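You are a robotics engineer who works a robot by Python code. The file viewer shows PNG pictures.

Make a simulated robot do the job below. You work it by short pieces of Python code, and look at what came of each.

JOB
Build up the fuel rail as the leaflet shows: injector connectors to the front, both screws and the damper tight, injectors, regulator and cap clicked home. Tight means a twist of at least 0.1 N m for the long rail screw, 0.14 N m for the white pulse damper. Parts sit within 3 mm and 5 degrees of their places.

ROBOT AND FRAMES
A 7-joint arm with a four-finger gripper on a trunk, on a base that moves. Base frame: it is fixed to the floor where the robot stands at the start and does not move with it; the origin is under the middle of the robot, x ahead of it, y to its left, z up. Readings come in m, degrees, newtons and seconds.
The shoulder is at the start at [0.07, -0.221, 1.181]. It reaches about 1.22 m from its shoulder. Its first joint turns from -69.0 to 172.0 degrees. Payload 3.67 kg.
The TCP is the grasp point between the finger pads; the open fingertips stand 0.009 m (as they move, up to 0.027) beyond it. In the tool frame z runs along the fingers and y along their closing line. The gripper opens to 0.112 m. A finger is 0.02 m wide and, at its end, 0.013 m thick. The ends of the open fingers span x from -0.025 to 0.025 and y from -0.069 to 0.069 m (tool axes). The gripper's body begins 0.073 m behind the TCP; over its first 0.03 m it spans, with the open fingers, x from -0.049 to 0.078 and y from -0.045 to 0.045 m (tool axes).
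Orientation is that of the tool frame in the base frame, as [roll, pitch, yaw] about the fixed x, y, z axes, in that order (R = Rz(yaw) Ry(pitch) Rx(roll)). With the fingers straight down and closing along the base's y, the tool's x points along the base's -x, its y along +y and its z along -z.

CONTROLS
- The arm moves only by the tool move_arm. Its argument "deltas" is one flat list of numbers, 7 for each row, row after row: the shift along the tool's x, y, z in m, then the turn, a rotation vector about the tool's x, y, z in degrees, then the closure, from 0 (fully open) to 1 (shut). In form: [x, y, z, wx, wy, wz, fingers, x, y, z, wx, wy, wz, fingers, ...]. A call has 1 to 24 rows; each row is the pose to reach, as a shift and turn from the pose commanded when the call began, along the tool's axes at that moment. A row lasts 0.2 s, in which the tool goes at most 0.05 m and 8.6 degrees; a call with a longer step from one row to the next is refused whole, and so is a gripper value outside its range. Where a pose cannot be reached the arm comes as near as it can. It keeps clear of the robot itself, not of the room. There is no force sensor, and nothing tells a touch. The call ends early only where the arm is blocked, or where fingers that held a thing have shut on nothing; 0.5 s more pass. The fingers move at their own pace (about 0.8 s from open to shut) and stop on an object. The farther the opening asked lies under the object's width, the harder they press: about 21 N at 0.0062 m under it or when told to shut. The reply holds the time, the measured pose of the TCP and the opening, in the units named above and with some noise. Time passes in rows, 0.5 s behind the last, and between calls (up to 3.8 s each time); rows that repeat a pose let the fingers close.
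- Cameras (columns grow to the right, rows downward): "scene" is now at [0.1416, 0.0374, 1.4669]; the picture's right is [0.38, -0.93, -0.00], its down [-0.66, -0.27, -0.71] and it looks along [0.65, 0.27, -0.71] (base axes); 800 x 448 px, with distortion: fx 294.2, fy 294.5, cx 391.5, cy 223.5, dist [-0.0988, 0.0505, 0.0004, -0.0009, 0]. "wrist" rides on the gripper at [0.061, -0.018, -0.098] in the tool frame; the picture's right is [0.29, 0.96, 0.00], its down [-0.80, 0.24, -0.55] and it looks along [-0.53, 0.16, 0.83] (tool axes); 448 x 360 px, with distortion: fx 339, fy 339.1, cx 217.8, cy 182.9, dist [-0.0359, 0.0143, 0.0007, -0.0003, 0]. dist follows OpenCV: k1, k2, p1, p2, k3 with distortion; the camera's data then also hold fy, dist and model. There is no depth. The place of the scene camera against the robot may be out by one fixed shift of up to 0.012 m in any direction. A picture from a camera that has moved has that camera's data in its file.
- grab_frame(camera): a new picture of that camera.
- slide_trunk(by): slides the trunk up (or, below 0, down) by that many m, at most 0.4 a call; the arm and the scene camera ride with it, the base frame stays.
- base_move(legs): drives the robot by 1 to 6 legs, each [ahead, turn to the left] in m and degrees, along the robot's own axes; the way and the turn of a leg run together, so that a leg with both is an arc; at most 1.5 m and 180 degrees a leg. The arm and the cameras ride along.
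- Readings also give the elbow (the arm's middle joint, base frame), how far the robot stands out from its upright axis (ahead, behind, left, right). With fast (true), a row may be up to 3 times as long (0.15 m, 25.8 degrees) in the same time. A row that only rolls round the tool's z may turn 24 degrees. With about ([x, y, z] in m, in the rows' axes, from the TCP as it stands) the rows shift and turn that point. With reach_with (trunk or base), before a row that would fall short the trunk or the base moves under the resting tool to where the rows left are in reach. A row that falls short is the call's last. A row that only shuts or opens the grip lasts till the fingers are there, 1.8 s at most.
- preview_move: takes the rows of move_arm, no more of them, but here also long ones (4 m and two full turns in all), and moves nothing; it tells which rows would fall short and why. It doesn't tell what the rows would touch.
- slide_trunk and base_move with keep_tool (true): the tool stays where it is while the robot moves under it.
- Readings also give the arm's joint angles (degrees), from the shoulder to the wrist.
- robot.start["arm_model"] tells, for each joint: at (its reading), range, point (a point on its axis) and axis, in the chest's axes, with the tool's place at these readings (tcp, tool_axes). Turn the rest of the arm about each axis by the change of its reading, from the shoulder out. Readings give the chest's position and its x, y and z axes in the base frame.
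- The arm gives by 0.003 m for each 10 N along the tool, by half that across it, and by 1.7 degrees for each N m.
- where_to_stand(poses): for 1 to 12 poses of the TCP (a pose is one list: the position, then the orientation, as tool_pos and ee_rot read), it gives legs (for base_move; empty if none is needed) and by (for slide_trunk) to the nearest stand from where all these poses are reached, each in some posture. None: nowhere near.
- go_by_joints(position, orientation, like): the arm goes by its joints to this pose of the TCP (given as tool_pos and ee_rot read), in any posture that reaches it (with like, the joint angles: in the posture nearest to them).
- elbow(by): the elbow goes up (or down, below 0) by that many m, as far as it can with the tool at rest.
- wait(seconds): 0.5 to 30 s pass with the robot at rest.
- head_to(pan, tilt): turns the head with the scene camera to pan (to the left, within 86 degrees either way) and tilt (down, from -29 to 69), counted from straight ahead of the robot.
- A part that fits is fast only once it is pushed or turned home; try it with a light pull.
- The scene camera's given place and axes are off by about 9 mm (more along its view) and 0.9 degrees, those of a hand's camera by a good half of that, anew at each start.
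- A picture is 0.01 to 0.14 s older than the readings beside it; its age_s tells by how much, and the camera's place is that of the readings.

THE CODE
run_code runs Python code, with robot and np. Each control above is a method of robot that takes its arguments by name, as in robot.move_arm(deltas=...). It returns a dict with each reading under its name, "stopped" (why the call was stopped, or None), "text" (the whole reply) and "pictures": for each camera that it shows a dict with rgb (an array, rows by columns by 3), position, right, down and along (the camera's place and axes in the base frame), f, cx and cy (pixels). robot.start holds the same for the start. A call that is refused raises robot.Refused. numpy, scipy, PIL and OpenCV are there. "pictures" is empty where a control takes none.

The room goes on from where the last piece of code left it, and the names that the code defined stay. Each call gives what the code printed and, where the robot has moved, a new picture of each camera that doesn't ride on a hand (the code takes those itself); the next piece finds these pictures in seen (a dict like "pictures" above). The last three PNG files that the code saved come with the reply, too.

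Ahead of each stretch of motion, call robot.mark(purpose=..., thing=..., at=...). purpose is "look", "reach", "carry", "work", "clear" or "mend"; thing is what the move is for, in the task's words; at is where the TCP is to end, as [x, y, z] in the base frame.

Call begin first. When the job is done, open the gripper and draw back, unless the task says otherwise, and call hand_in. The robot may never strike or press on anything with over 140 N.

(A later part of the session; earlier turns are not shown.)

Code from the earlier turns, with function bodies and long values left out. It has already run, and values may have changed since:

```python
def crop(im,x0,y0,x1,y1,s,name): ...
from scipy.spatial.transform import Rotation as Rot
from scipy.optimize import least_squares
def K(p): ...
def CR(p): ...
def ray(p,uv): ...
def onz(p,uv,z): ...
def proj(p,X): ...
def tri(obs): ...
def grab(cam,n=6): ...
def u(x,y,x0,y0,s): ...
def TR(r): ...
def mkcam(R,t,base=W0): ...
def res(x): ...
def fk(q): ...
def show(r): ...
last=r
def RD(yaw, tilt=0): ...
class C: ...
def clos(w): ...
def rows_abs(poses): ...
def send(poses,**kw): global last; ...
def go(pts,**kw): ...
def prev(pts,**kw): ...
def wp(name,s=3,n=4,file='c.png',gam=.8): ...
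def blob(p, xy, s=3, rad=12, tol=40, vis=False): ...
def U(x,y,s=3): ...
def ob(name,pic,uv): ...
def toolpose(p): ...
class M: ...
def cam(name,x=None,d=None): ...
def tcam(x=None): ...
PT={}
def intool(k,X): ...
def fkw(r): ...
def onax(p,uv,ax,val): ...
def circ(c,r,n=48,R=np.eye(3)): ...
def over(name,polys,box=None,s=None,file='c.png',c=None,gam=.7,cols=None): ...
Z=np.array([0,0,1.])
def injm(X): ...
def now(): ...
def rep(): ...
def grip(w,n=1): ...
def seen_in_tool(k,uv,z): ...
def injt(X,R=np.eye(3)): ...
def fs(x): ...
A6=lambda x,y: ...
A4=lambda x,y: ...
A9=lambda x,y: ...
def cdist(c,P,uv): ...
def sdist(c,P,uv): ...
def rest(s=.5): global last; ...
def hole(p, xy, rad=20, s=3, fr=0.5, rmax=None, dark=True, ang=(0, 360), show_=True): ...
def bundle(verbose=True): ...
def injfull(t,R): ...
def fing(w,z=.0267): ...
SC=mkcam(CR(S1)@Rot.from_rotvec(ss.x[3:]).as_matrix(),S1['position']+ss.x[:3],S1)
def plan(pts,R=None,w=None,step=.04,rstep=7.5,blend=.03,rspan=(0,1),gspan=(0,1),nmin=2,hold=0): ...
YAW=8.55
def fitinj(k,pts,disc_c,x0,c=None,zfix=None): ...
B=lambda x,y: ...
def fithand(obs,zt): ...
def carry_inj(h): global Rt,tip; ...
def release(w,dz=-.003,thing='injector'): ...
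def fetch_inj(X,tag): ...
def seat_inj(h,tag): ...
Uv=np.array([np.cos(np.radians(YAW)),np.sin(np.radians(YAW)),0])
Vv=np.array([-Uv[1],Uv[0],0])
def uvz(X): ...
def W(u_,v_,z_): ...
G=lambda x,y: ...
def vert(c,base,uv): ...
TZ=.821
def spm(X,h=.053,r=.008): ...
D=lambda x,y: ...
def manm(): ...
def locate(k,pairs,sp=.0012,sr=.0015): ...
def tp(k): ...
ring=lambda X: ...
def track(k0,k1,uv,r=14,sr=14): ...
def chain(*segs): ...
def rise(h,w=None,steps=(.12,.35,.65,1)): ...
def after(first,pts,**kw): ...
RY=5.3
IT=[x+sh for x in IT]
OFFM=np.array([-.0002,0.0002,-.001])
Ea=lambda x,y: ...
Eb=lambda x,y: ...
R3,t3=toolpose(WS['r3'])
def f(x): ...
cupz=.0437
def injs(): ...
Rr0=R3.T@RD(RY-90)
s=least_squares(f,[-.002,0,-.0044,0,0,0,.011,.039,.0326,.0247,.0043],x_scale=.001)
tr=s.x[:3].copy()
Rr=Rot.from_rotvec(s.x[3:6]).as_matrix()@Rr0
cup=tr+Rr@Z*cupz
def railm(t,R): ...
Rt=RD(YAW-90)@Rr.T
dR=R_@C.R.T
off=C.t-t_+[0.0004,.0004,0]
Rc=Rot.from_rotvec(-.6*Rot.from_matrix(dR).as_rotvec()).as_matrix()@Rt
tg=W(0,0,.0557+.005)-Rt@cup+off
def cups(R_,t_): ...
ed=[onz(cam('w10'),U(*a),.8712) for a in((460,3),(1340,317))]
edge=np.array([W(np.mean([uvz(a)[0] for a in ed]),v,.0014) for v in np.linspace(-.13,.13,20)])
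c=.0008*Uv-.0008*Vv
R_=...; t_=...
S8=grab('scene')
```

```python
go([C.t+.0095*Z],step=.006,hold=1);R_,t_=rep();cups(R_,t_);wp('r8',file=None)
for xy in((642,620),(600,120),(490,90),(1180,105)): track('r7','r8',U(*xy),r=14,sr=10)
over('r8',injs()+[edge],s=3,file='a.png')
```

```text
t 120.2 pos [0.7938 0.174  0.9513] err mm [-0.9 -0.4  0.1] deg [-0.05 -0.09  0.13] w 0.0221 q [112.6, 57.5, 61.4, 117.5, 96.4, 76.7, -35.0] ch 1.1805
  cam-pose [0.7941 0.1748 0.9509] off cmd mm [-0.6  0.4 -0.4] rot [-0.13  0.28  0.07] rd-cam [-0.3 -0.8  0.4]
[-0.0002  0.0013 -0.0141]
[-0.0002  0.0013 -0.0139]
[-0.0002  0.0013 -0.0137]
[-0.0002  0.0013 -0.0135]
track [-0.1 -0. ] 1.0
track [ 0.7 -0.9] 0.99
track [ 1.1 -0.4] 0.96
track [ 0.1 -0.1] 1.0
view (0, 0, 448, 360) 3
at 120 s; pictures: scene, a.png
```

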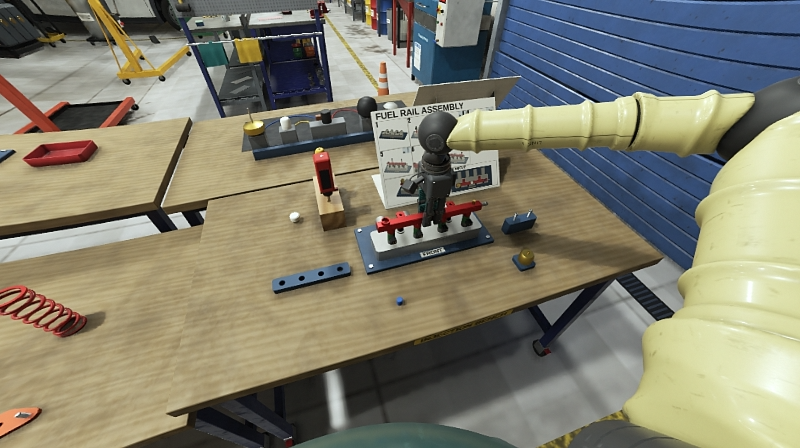

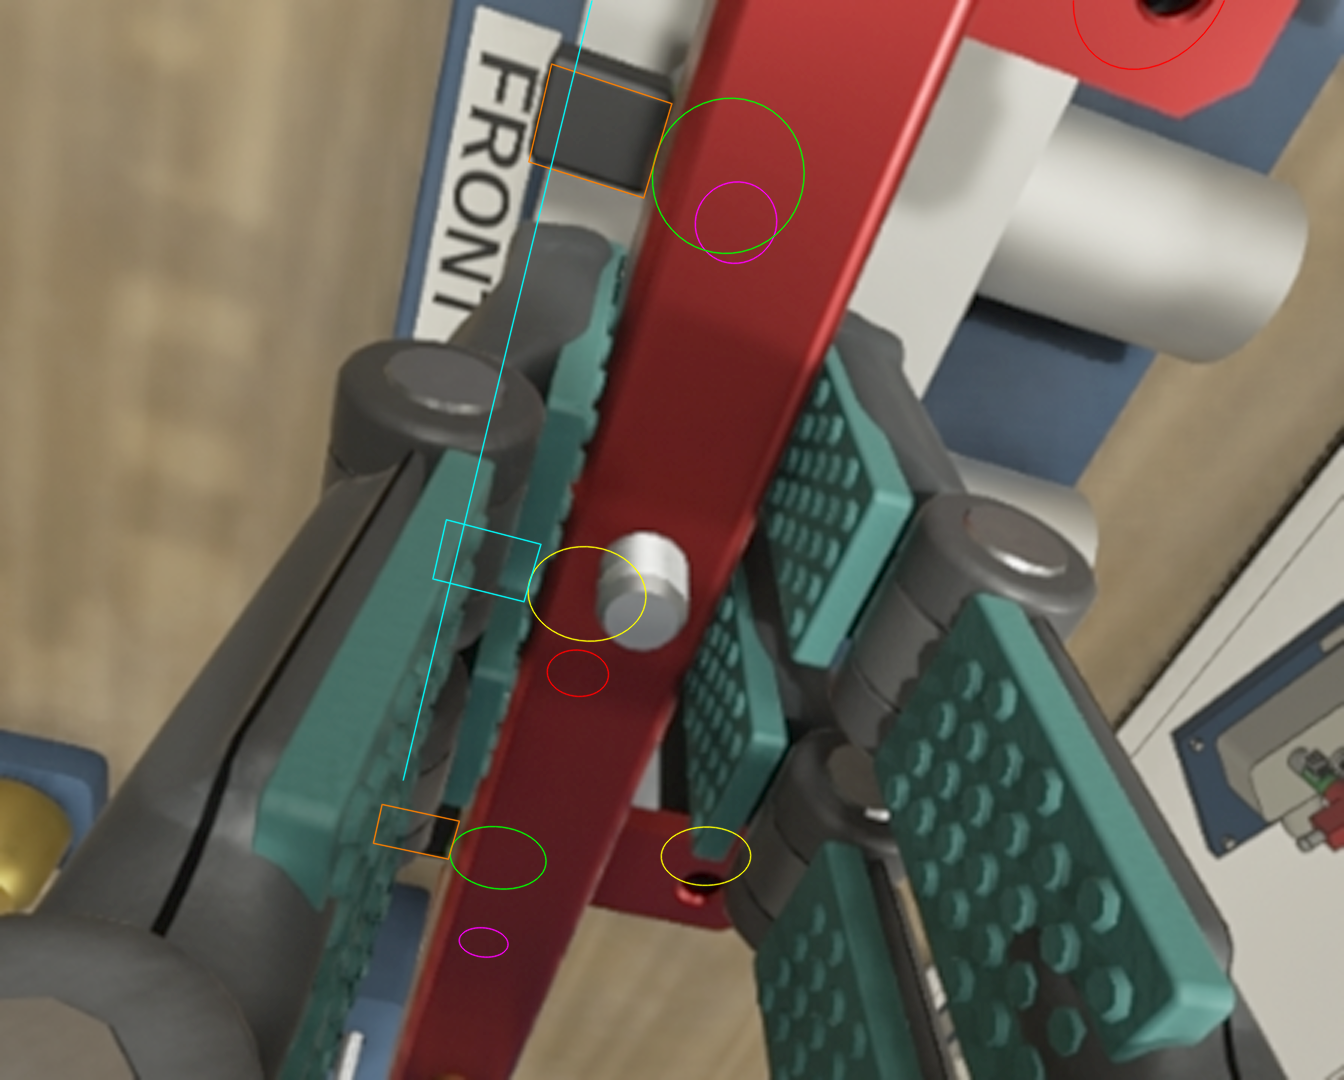

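```python
over('r8',[],(185,235,255,315),s=12,file='a.png',gam=.45)
over('r4',[],(185,235,255,315),s=12,file='b.png',gam=.45)
print(vert(cam('r8'),W(.0325,-.0715,0),U(699,891)),vert(cam('r8'),W(0,0.0005,0),U(642,620)))
# tab thickness from r4
a=onax(tcam(),Eb(240,771),2,tr[2]+.025);print(a,onax(tcam(),Eb(247,722),0,a[0]))
over('w10',[],(160,235,260,345),s=9,file='c.png',gam=1)
```

```text
view (185, 235, 255, 315) 12
view (185, 235, 255, 315) 12
(np.float64(0.06233634313607064), array([ 1.9, -0.1])) (np.float64(0.08665671324955017), array([-0.6, -0. ]))
[-0.0637  0.0202  0.0205] [-0.0637  0.0207  0.0251]
view (160, 235, 260, 345) 9
at 120 s; pictures: a.png, b.png, c.png
```

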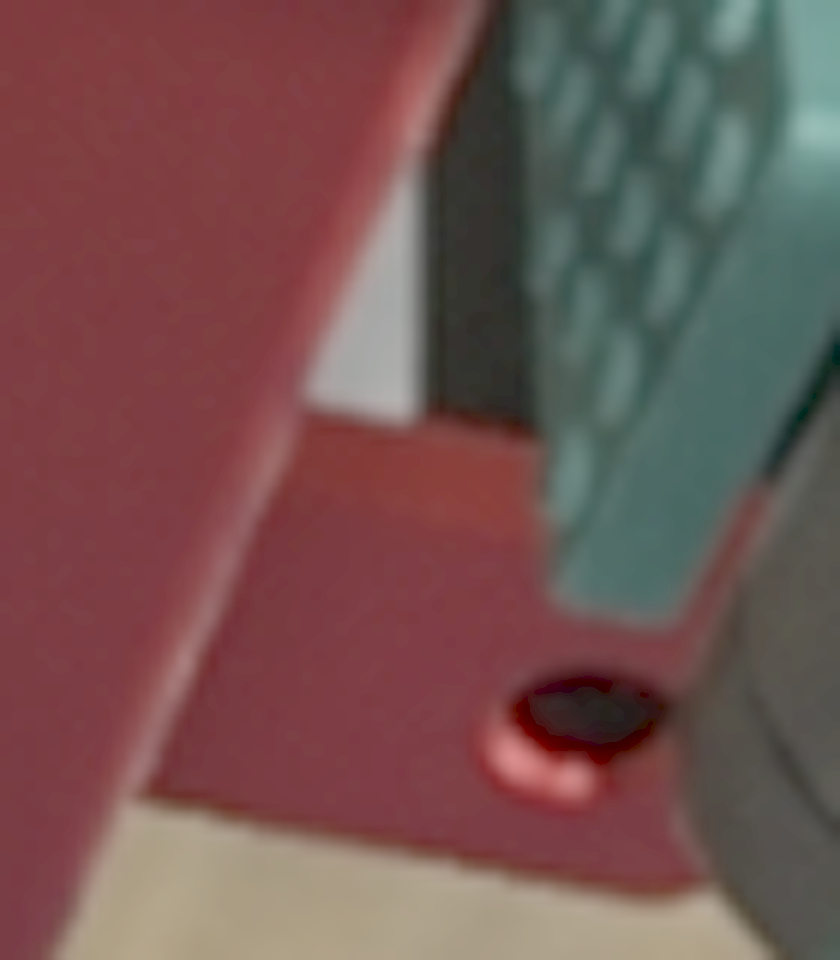

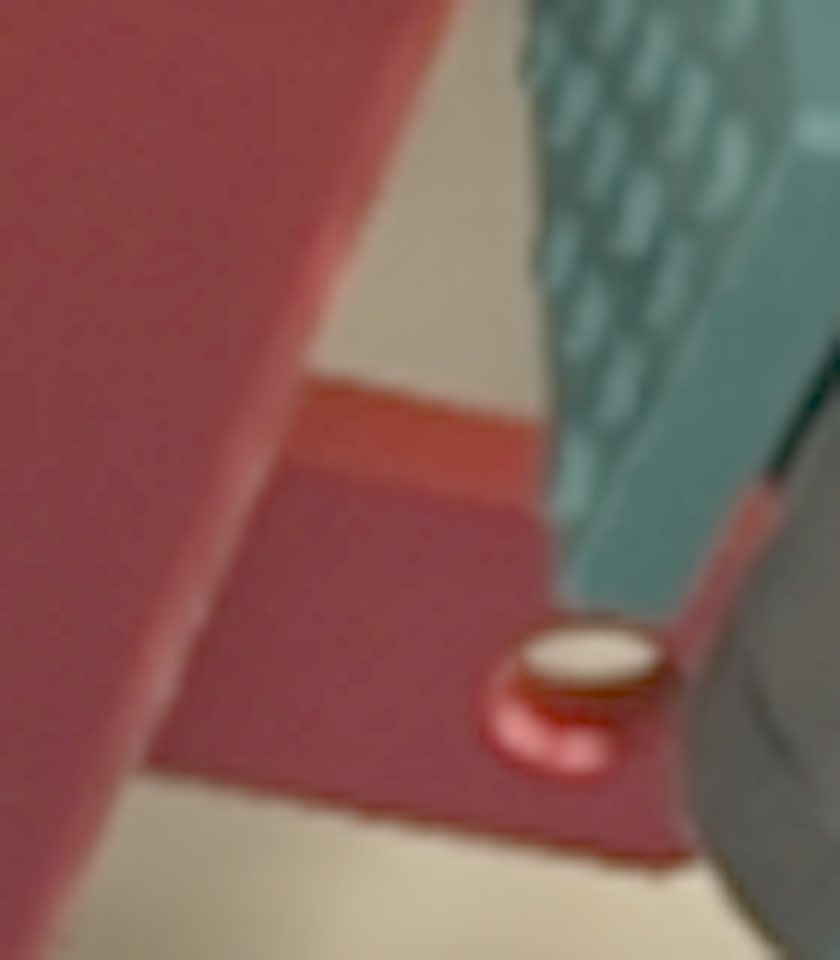

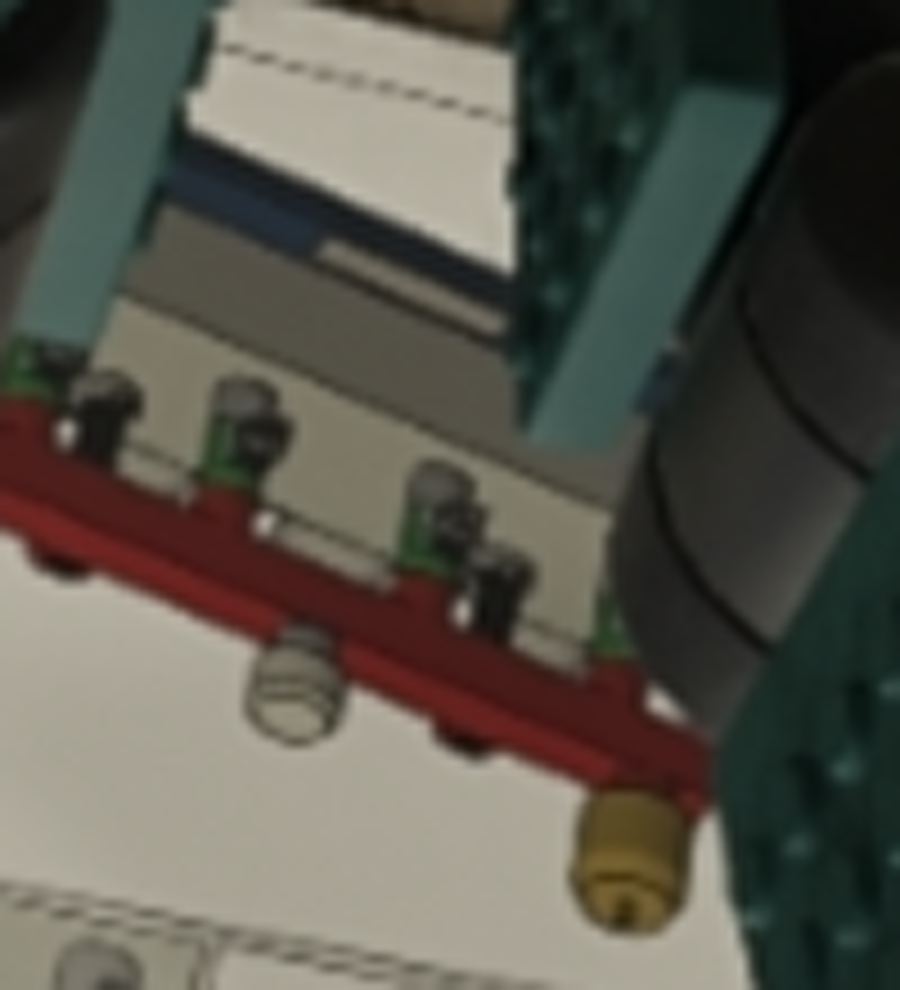

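```python
for n,a,b_ in(('sc1',(391,407),(412,349)),('sc2',(500,381),(527,320))):
    X=onz(SC,G(*a),TZ+.043);h,e=vert(SC,X,G(*b_));PT[n]=X+h*Z+[.002,0,0];print(n,PT[n],h,e,uvz(PT[n]))
X=PT['sc1']
prev([C.t+.06*Z,np.r_[X[:2],1.0],np.r_[X[:2],.95]],R=RD(0))
def ik(t,R,q0,wq=1e-4):
    Rb=Rot.from_euler('z',6.9,degrees=True).as_matrix();tb=np.array([.1135,.368,last['chest position'][2]])
    def f(q):
        Rq,tq,_=fk(q);return np.r_[Rb@tq+tb-t,Rot.from_matrix(Rb@Rq@R.T).as_rotvec()*.3,(q-q0)*wq*np.array([.1,.02,.1,.02,.02,.02,.01])]
    s=least_squares(f,np.array(q0,float));return s.x.round(0),float(np.abs(s.fun[:6]).max().round(4))
print(ik(np.r_[X[:2],.92],RD(0),[107,65,66,110,94,79,-135]))
```

```text
sc1 [ 0.8109 -0.0912  0.893 ] 0.02901599612633836 [0.2 0.1] [-0.0226 -0.2613  0.0232]
sc2 [ 0.8173 -0.1386  0.895 ] 0.03103241238380508 [-0. -0.] [-0.0234 -0.3092  0.0252]
every row is in reach
(array([ 107.,   79.,   66.,  107.,   91.,   82., -146.]), 0.0)
at 120 s; pictures: scene
```

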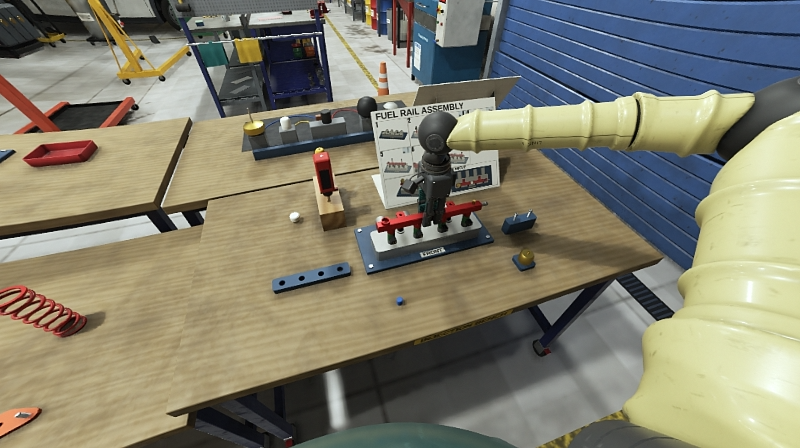

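```python
release(.036,dz=-.0015,thing='fuel rail');wp('r9',file='b.png',s=2)
X=PT['sc1'];Rs=RD(0);gp=np.array([.015,0,0])
tg=np.r_[(X-Rs@gp)[:2],.945]+OFFM
robot.mark(purpose='reach',thing='long rail screw',at=[float(tg[0]),float(tg[1]),0.912])
go([np.r_[C.t[:2],1.025],np.r_[tg[:2],1.02],tg],R=Rs,w=.028,gspan=(.3,.7),rspan=(.12,.9),blend=.035,step=.048,rstep=8.4,hold=1);rep();wp('s1',file=None)
over('s1',[circ(PT[n],.005) for n in('sc1','sc2')],s=3,file='a.png')
```

```text
t 121.1 pos [0.7929 0.1749 0.9496] err mm [-1.8  0.5 -0.1] deg [-0.05 -0.09  0.13] w 0.0356 q [112.5, 57.4, 61.3, 117.4, 96.3, 76.6, -35.0] ch 1.1808
t 125.8 pos [ 0.8232 -0.092   0.9444] err mm [-2.5 -1.   0.4] deg [0.1 0.3 0.1] w 0.0289 q [114.3, 78.0, 60.2, 105.8, 93.4, 83.1, -146.7] ch 1.1808
  cam-pose [ 0.8244 -0.0916  0.9444] off cmd mm [-1.3 -0.6  0.4] rot [0.1  0.28 0.13] rd-cam [-1.2 -0.4  0. ]
view (0, 0, 448, 360) 3
at 126 s; pictures: scene, b.png, a.png
```

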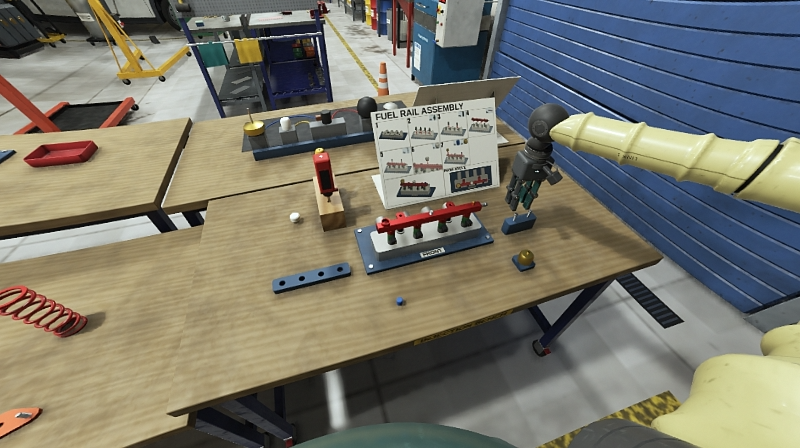

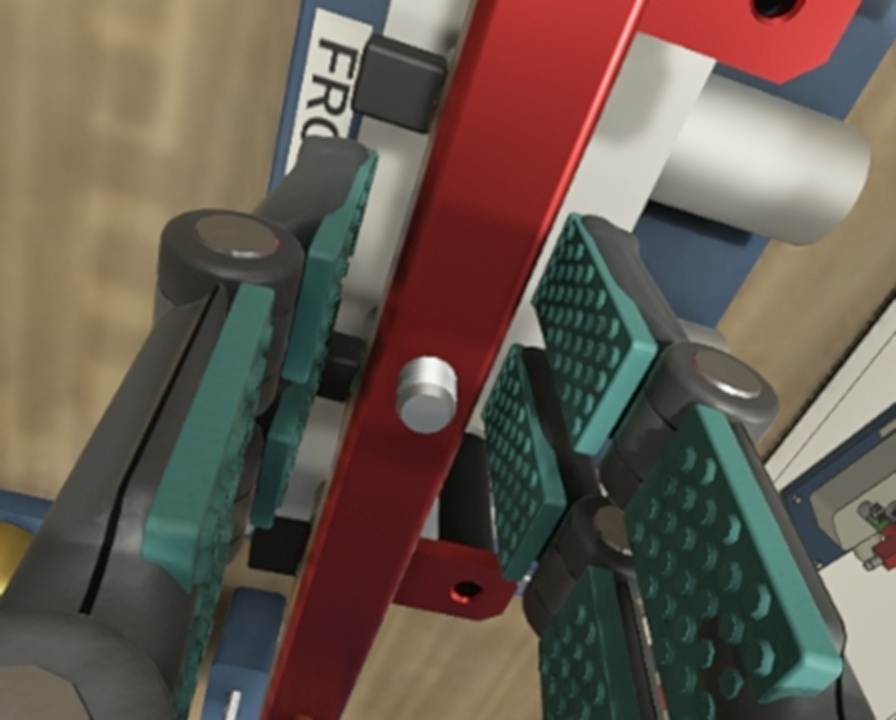

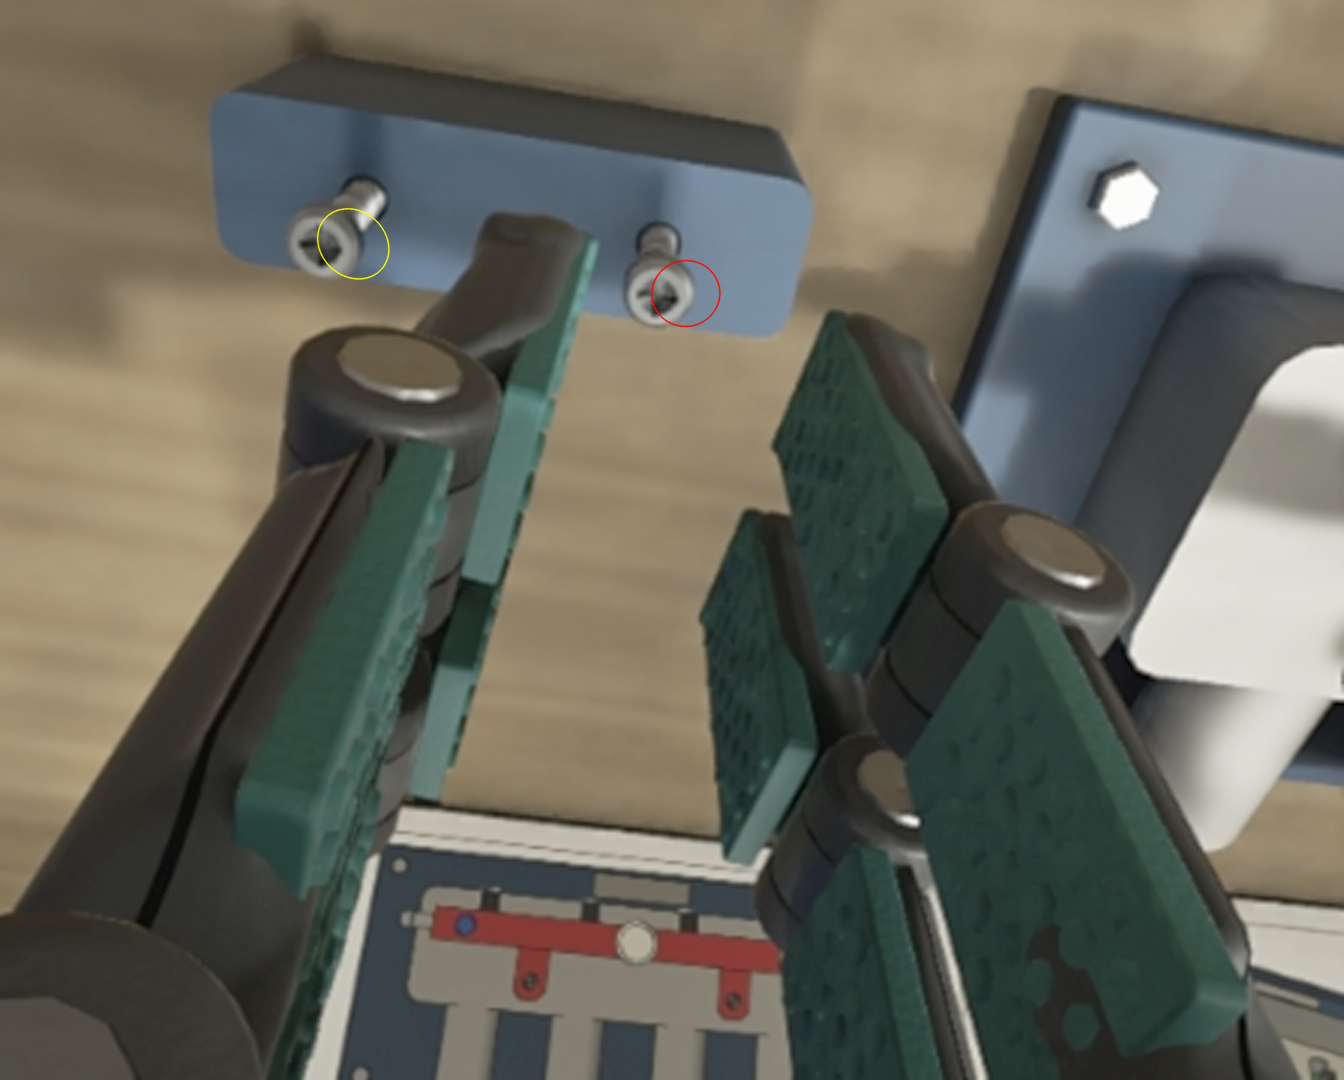

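```python
c=cam('s1')
a=onz(c,U(450,75),TZ);b_=onz(c,U(750,124),TZ);n_=np.cross(b_-a,Z);n_/=np.linalg.norm(n_)
d=ray(c,U(500,133));P=c['position']+d*((a-c['position'])@n_)/(d@n_);print('block top',P)
for n,a,b_,sc in(('sc1',(659,243),(657,295),(412,349)),('sc2',(364,198),(320,243),(527,320))):
    X=onz(c,U(*a),P[2]);h,e=vert(c,X,U(*b_));print(n,X+h*Z,e,tri([(c,U(*b_)),(SC,G(*sc))]))
over('s1',[],(85,50,245,120),file='b.png',gam=.9)
```

```text
block top [ 0.8041 -0.1246  0.8634]
sc1 [ 0.8136 -0.0945  0.8892] [0.7 0. ] (array([ 0.8141, -0.0946,  0.888 ]), [array([0. , 0.1]), array([0., 0.])])
sc2 [ 0.821  -0.1442  0.8891] [0.6 0.5] (array([ 0.8213, -0.1444,  0.8884]), [array([0.3, 0.6]), array([0.1, 0.1])])
view (85, 50, 245, 120) 8
at 126 s; pictures: b.png
```

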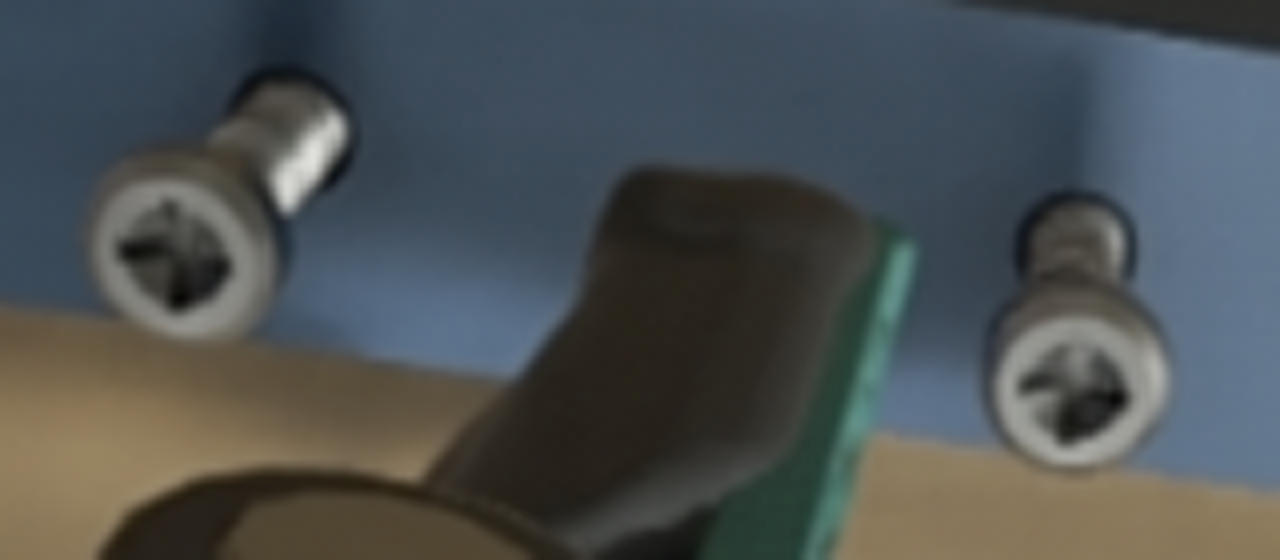

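```python
HZ=.8886
PT['sc1']=onz(c,U(657,295),HZ);PT['sc2']=onz(c,U(320,243),HZ)
e=seen_in_tool('s1',U(657,295),HZ);print(e);dz=e[2]-.020;e=e-gp;e[2]=0
go([C.t+C.R@e-.012*Z,C.t+C.R@e-dz*Z],w=.019,step=.013,blend=.008,gspan=(.1,.8),hold=1);rep();p=wp('s2',file=None)
over('s2',[circ([.015,0,.020],.0052),circ([.015,0,.045],.0035)],(180,70,290,170),file='a.png',c=tcam(),gam=.7,s=9)
```

```text
[ 0.0102 -0.0031  0.0558]
t 127.2 pos [ 0.8282 -0.0938  0.9091] err mm [-2.3  0.4  0.9] deg [0.2 0.3 0.1] w 0.0202 q [111.2, 77.4, 59.7, 104.7, 92.3, 79.8, -147.2] ch 1.1803
  cam-pose [ 0.829  -0.095   0.9095] off cmd mm [-1.5 -0.8  1.3] rot [0.16 0.27 0.18] rd-cam [-0.8  1.2 -0.4]
view (180, 70, 290, 170) 9
at 127 s; pictures: scene, a.png
```

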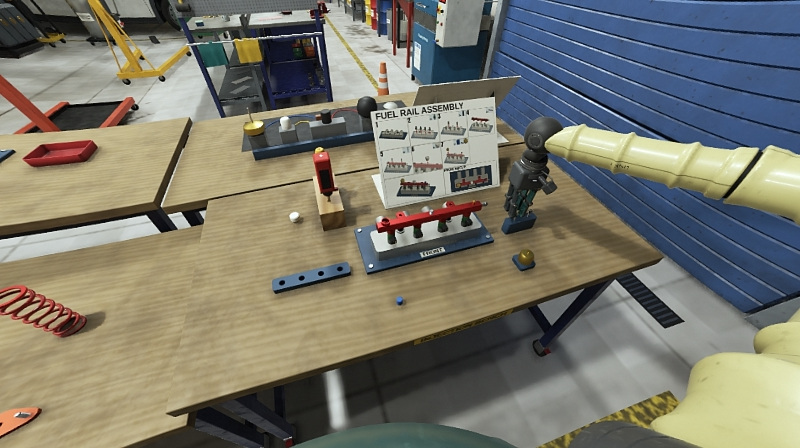

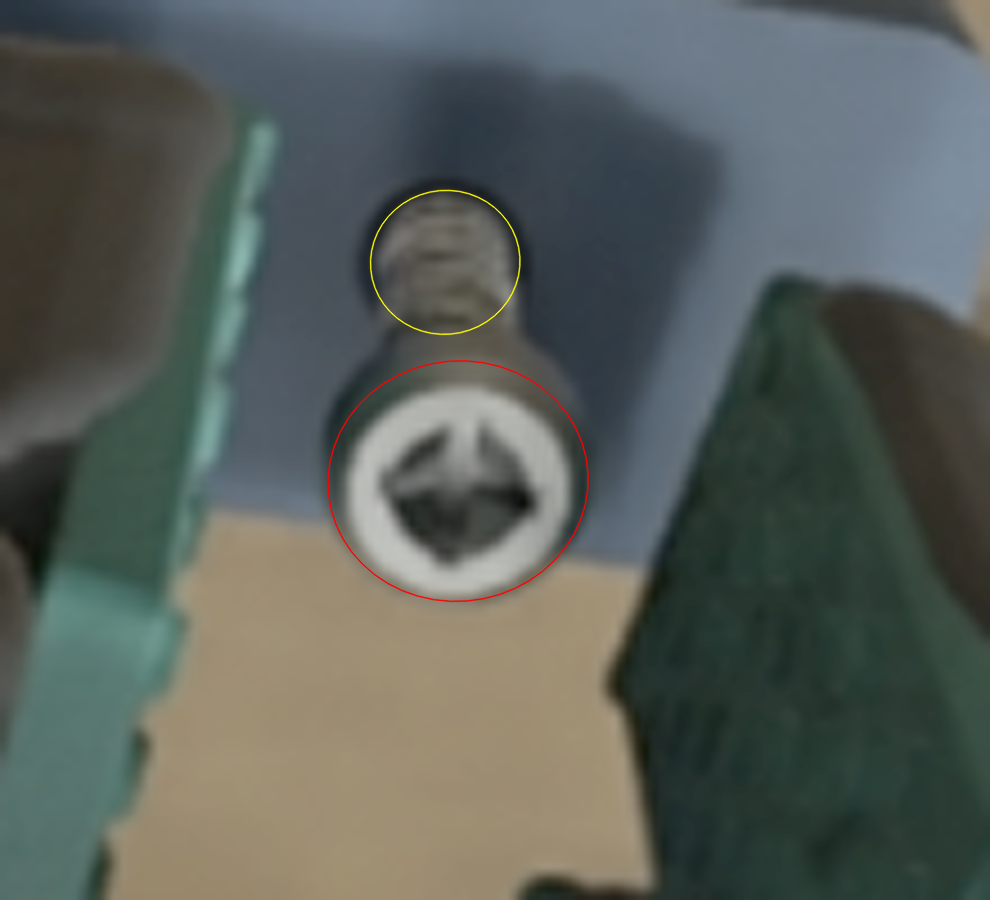

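```python
grip(.003);rep();wp('s3',file=None)
robot.mark(purpose='carry',thing='long rail screw',at=[float(x) for x in W(.047,.070,.095)])
go([C.t+.052*Z],step=.010);rep();wp('s4',file=None)
def scm(t,R=np.eye(3),L=.0675): return [circ(t,.0046,R=R),circ(t+R@Z*.004,.0055,R=R),circ(t+R@Z*(L-.001),.003,R=R)]
over('s3',scm(np.array([.0146,0,.0205])),(180,45,290,170),file='b.png',c=tcam(),gam=.7,s=6)
over('s4',scm(np.array([.0146,0,.0205])),(180,45,290,170),file='a.png',c=tcam(),gam=.7,s=8)
```

```text
t 128.0 pos [ 0.8285 -0.0953  0.9088] err mm [-2.  -1.1  0.6] deg [0.2 0.4 0.1] w 0.0108 q [111.3, 77.5, 59.8, 104.7, 92.4, 79.8, -147.3] ch 1.1803
  cam-pose [ 0.8299 -0.095   0.9099] off cmd mm [-0.5 -0.9  1.7] rot [0.2  0.25 0.18] rd-cam [-1.4 -0.3 -1.1]
t 130.3 pos [ 0.8298 -0.095   0.9607] err mm [-0.7 -0.8  0.5] deg [0.2 0.4 0.1] w 0.0108 q [115.2, 77.8, 61.2, 104.9, 94.3, 84.8, -147.4] ch 1.1803
  cam-pose [ 0.8313 -0.0951  0.9608] off cmd mm [ 0.9 -0.9  0.6] rot [0.28 0.28 0.06] rd-cam [-1.5  0.1 -0.1]
view (180, 45, 290, 170) 6
view (180, 45, 290, 170) 8
at 130 s; pictures: scene, b.png, a.png
```

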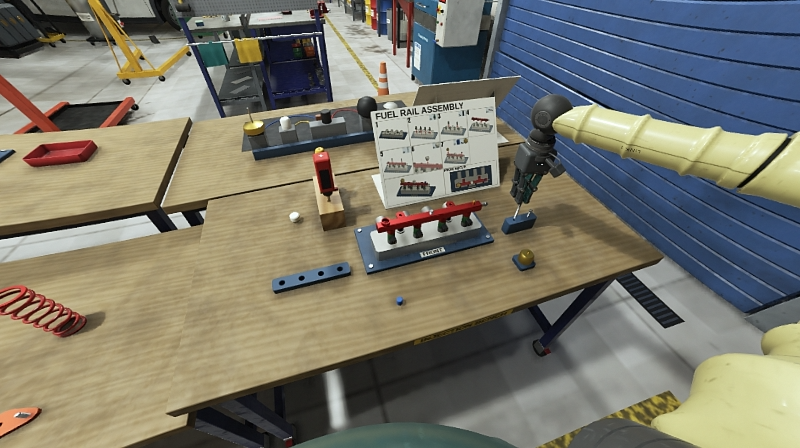

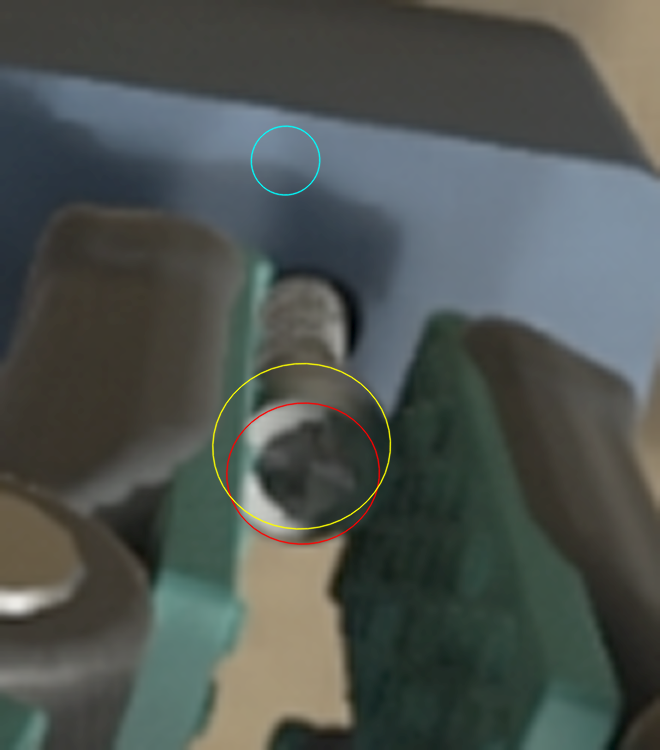

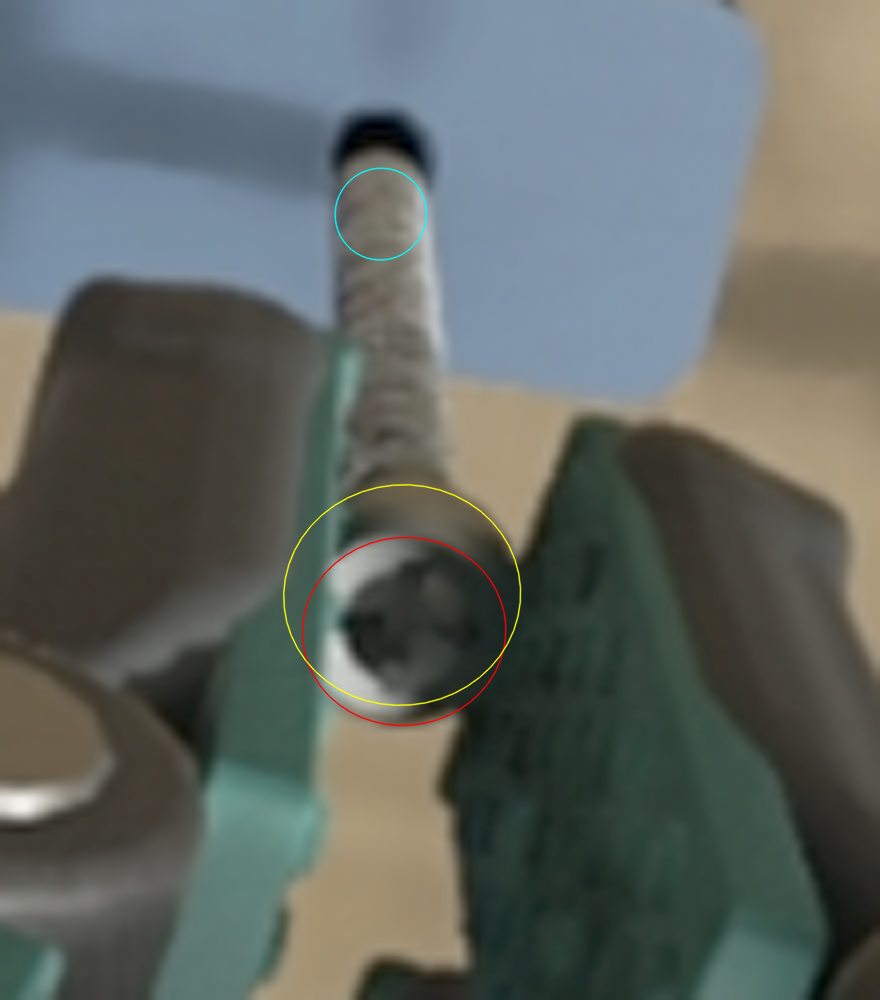

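```python
Sx=lambda x,y:u(x,y,180,45,8)
head=onax(tcam(),Sx(408,627),2,.0205);tip=onax(tcam(),Sx(381,193),2,.087);print(head,tip)
def align(a):
    a=a/np.linalg.norm(a);v=np.cross(Z,a);return Rot.from_rotvec(v/max(np.linalg.norm(v),1e-9)*np.arcsin(np.linalg.norm(v))).as_matrix()
Ri=align(tip-head)
TAB={'L':W(.0325,.0724,.062),'R':W(.0325,-.0716,.062)}
Rt=RD(0)@Ri.T
tg=TAB['L']+.008*Z-Rt@tip+OFFM
go([np.r_[C.t[:2],1.065],np.r_[tg[:2],1.065],tg],R=Rot.from_rotvec([-.001,-.003,0]).as_matrix()@Rt,blend=.04,step=.045,hold=1);R_,t_=rep();print(uvz(t_+R_@tip));wp('s5',file=None)
def topm(): return [circ(TAB[k],.0043) for k in TAB]+[circ(W(0,.0004,.0868),.004),circ(W(0,.1224,.085),.01),circ(W(0,-.1218,.0887),.003)]
over('s5',topm(),s=3,file='a.png');over('s5',topm(),(200,40,260,100),file='b.png',s=14)
```

```text
[0.0149 0.0001 0.0205] [ 0.0159 -0.0004  0.087 ]
t 134.1 pos [0.829  0.2461 1.0269] err mm [-1.3 -0.9  0.9] deg [-0.05  0.12  0.  ] w 0.0108 q [113.6, 49.4, 68.1, 111.6, 102.2, 80.7, -114.5] ch 1.1802
  cam-pose [0.8291 0.2466 1.0289] off cmd mm [-1.1 -0.4  2.8] rot [-0.28  0.15  0.07] rd-cam [-0.1 -0.5 -2. ]
[0.0311 0.0719 0.0718]
view (0, 0, 448, 360) 3
view (200, 40, 260, 100) 14
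at 134 s; pictures: scene, a.png, b.png
```

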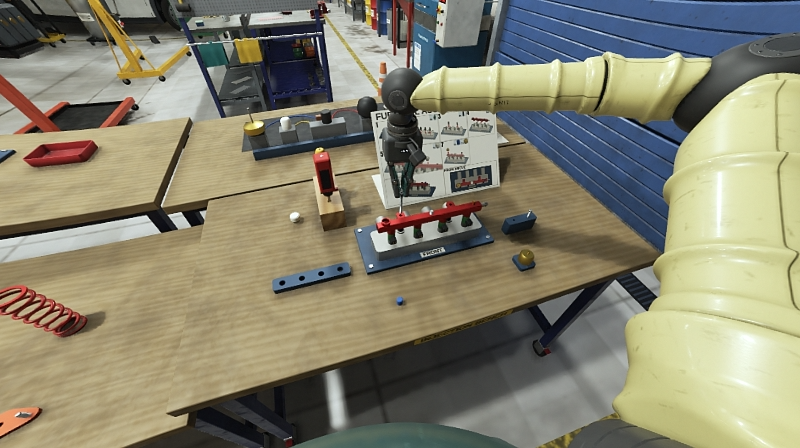

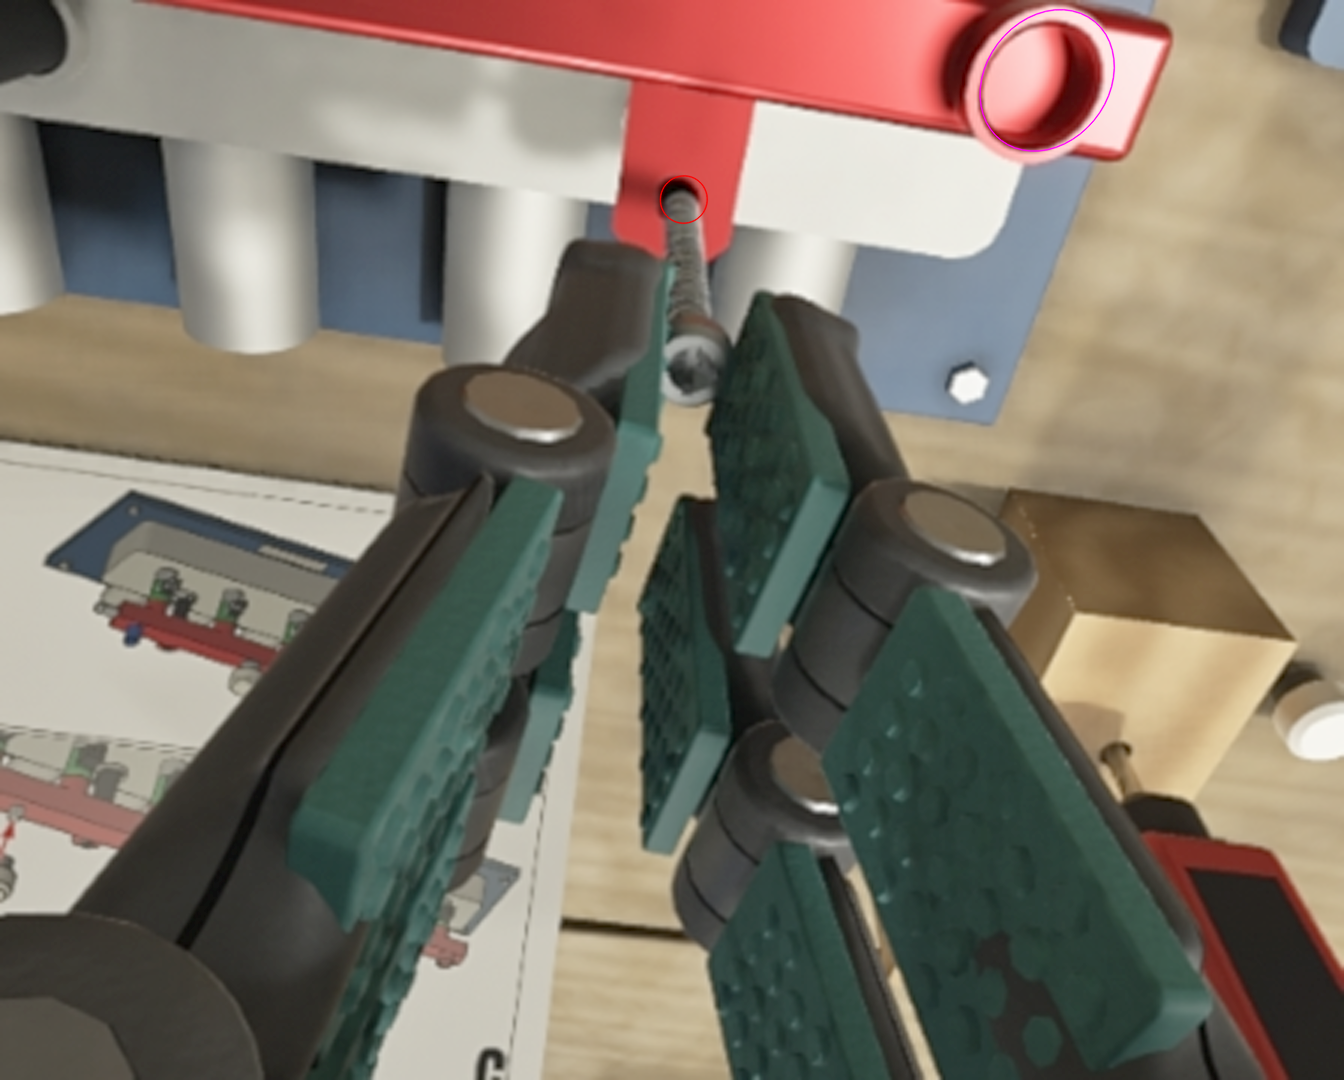

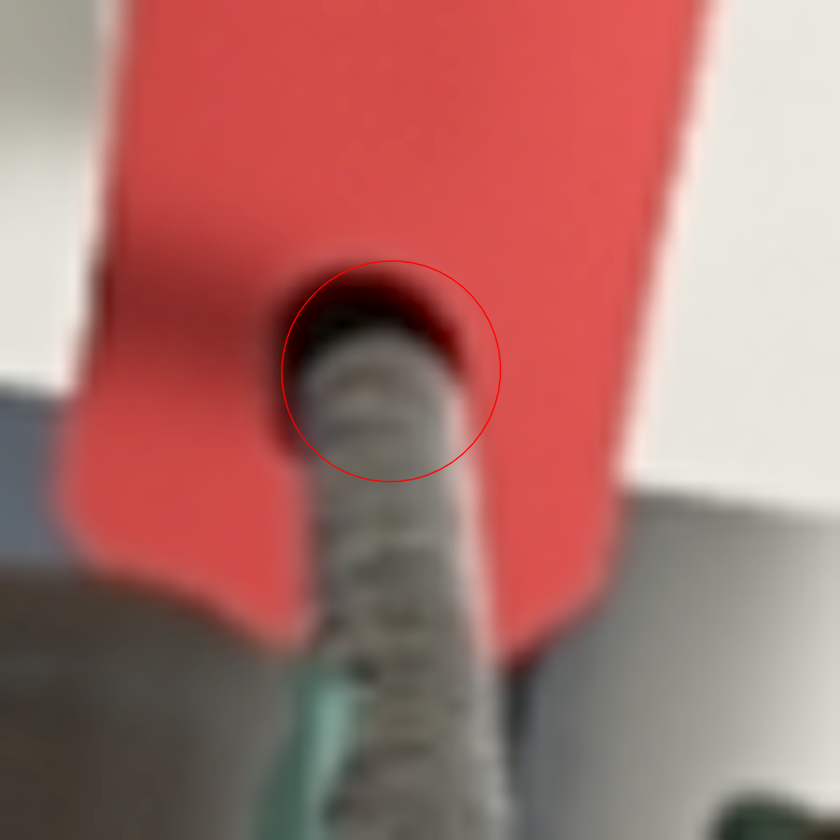

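```python
H=lambda x,y:u(x,y,200,40,14)
Xh=onz(cam('s5'),H(364,375),TAB['L'][2]);R_,t_=tp('s5');tip=onax(tcam(),H(381,408),2,.087)
e=Xh-(t_+R_@tip);print(uvz(Xh),tip,e)
c=np.r_[e[:2],0]
go([C.t+c-.003*Z,C.t+c+(e[2]-.006)*Z],step=.004,blend=.002);R_,t_=rep();print(uvz(t_+R_@tip));wp('s6',file=None)
over('s6',scm(head,Ri),(180,40,290,170),file='a.png',c=tcam(),gam=.7,s=8)
```

```text
[0.0328 0.0714 0.062 ] [ 0.0159 -0.0006  0.087 ] [ 0.0017 -0.     -0.0098]
t 135.8 pos [0.8306 0.2471 1.0103] err mm [-1.3  0.2  0.1] deg [-0.15  0.12 -0.  ] w 0.0108 q [112.6, 49.2, 67.4, 111.4, 101.1, 79.5, -114.5] ch 1.1802
  cam-pose [0.8319 0.2466 1.0115] off cmd mm [ 0.  -0.3  1.3] rot [-0.26  0.05 -0.07] rd-cam [-1.3  0.5 -1.2]
[0.0341 0.0714 0.0544]
view (180, 40, 290, 170) 8
at 136 s; pictures: scene, a.png
```

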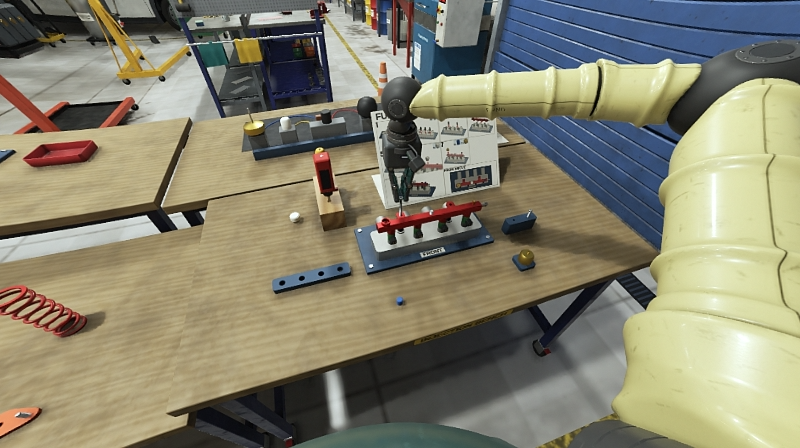

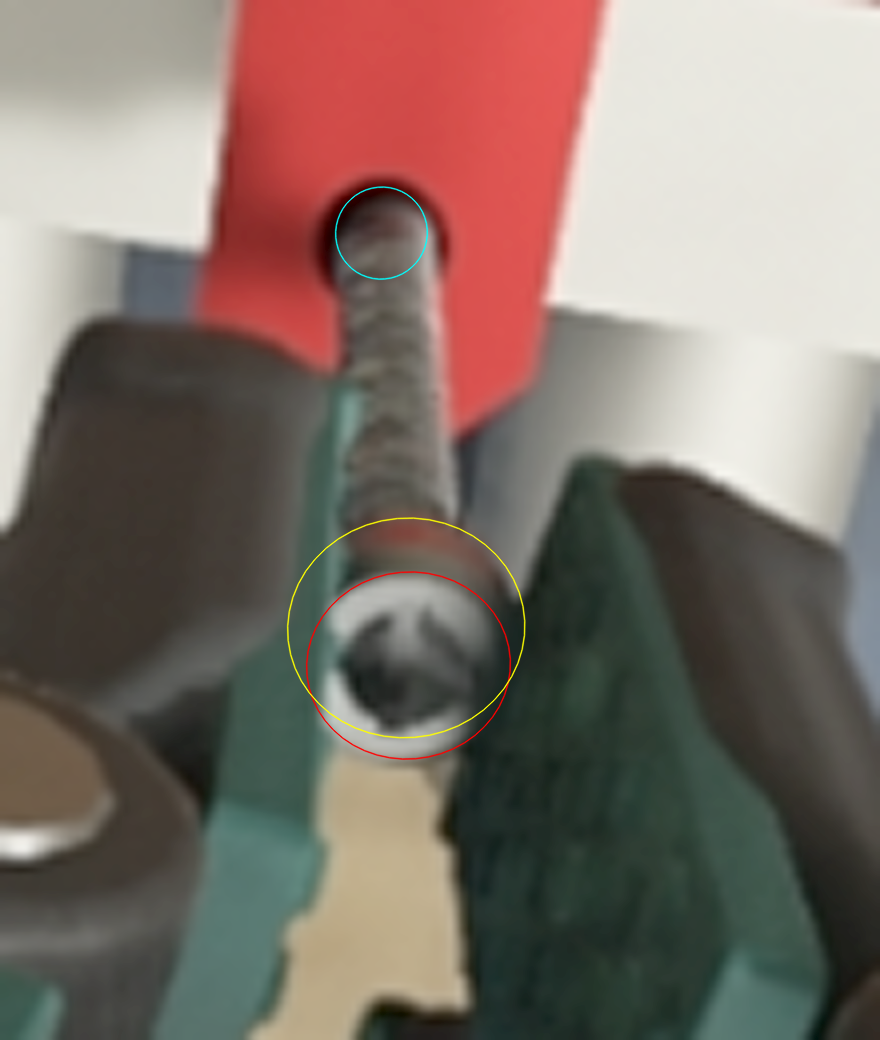

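```python
go([C.t-.0485*Z-.0004*Uv],step=.011);R_,t_=rep();print(uvz(t_+R_@tip));wp('s7',file=None)
robot.mark(purpose='clear',thing='long rail screw',at=[float(x) for x in C.t+[0,0,.05]])
grip(.022);rep();wp('s8',file=None)
over('s7',scm(head,Ri)[:2],(180,60,290,170),file='b.png',c=tcam(),gam=.7,s=6)
over('s8',topm(),s=3,file='a.png')
over('s8',scm(head,Ri)[:2],(180,60,290,170),file='c.png',c=tcam(),gam=.7,s=9)
```

```text
t 137.8 pos [0.8299 0.2463 0.9623] err mm [-1.6 -0.6  0.6] deg [-0.15  0.12 -0.  ] w 0.0108 q [109.8, 49.0, 65.2, 111.9, 97.9, 76.0, -113.6] ch 1.1802
  cam-pose [0.8318 0.2468 0.9629] off cmd mm [ 0.3 -0.1  1.1] rot [-0.24  0.19 -0.01] rd-cam [-1.9 -0.5 -0.6]
[0.0338 0.0715 0.0058]
t 138.4 pos [0.8302 0.2454 0.9636] err mm [-1.3 -1.5  1.9] deg [-0.05  0.12  0.  ] w 0.022 q [109.9, 49.1, 65.3, 111.9, 98.0, 76.0, -113.8] ch 1.1802
  cam-pose [0.8313 0.2463 0.9642] off cmd mm [-0.2 -0.5  2.5] rot [-0.3   0.12  0.07] rd-cam [-1.1 -0.9 -0.6]
view (180, 60, 290, 170) 6
view (0, 0, 448, 360) 3
view (180, 60, 290, 170) 9
at 138 s; pictures: scene, b.png, a.png, c.png
```

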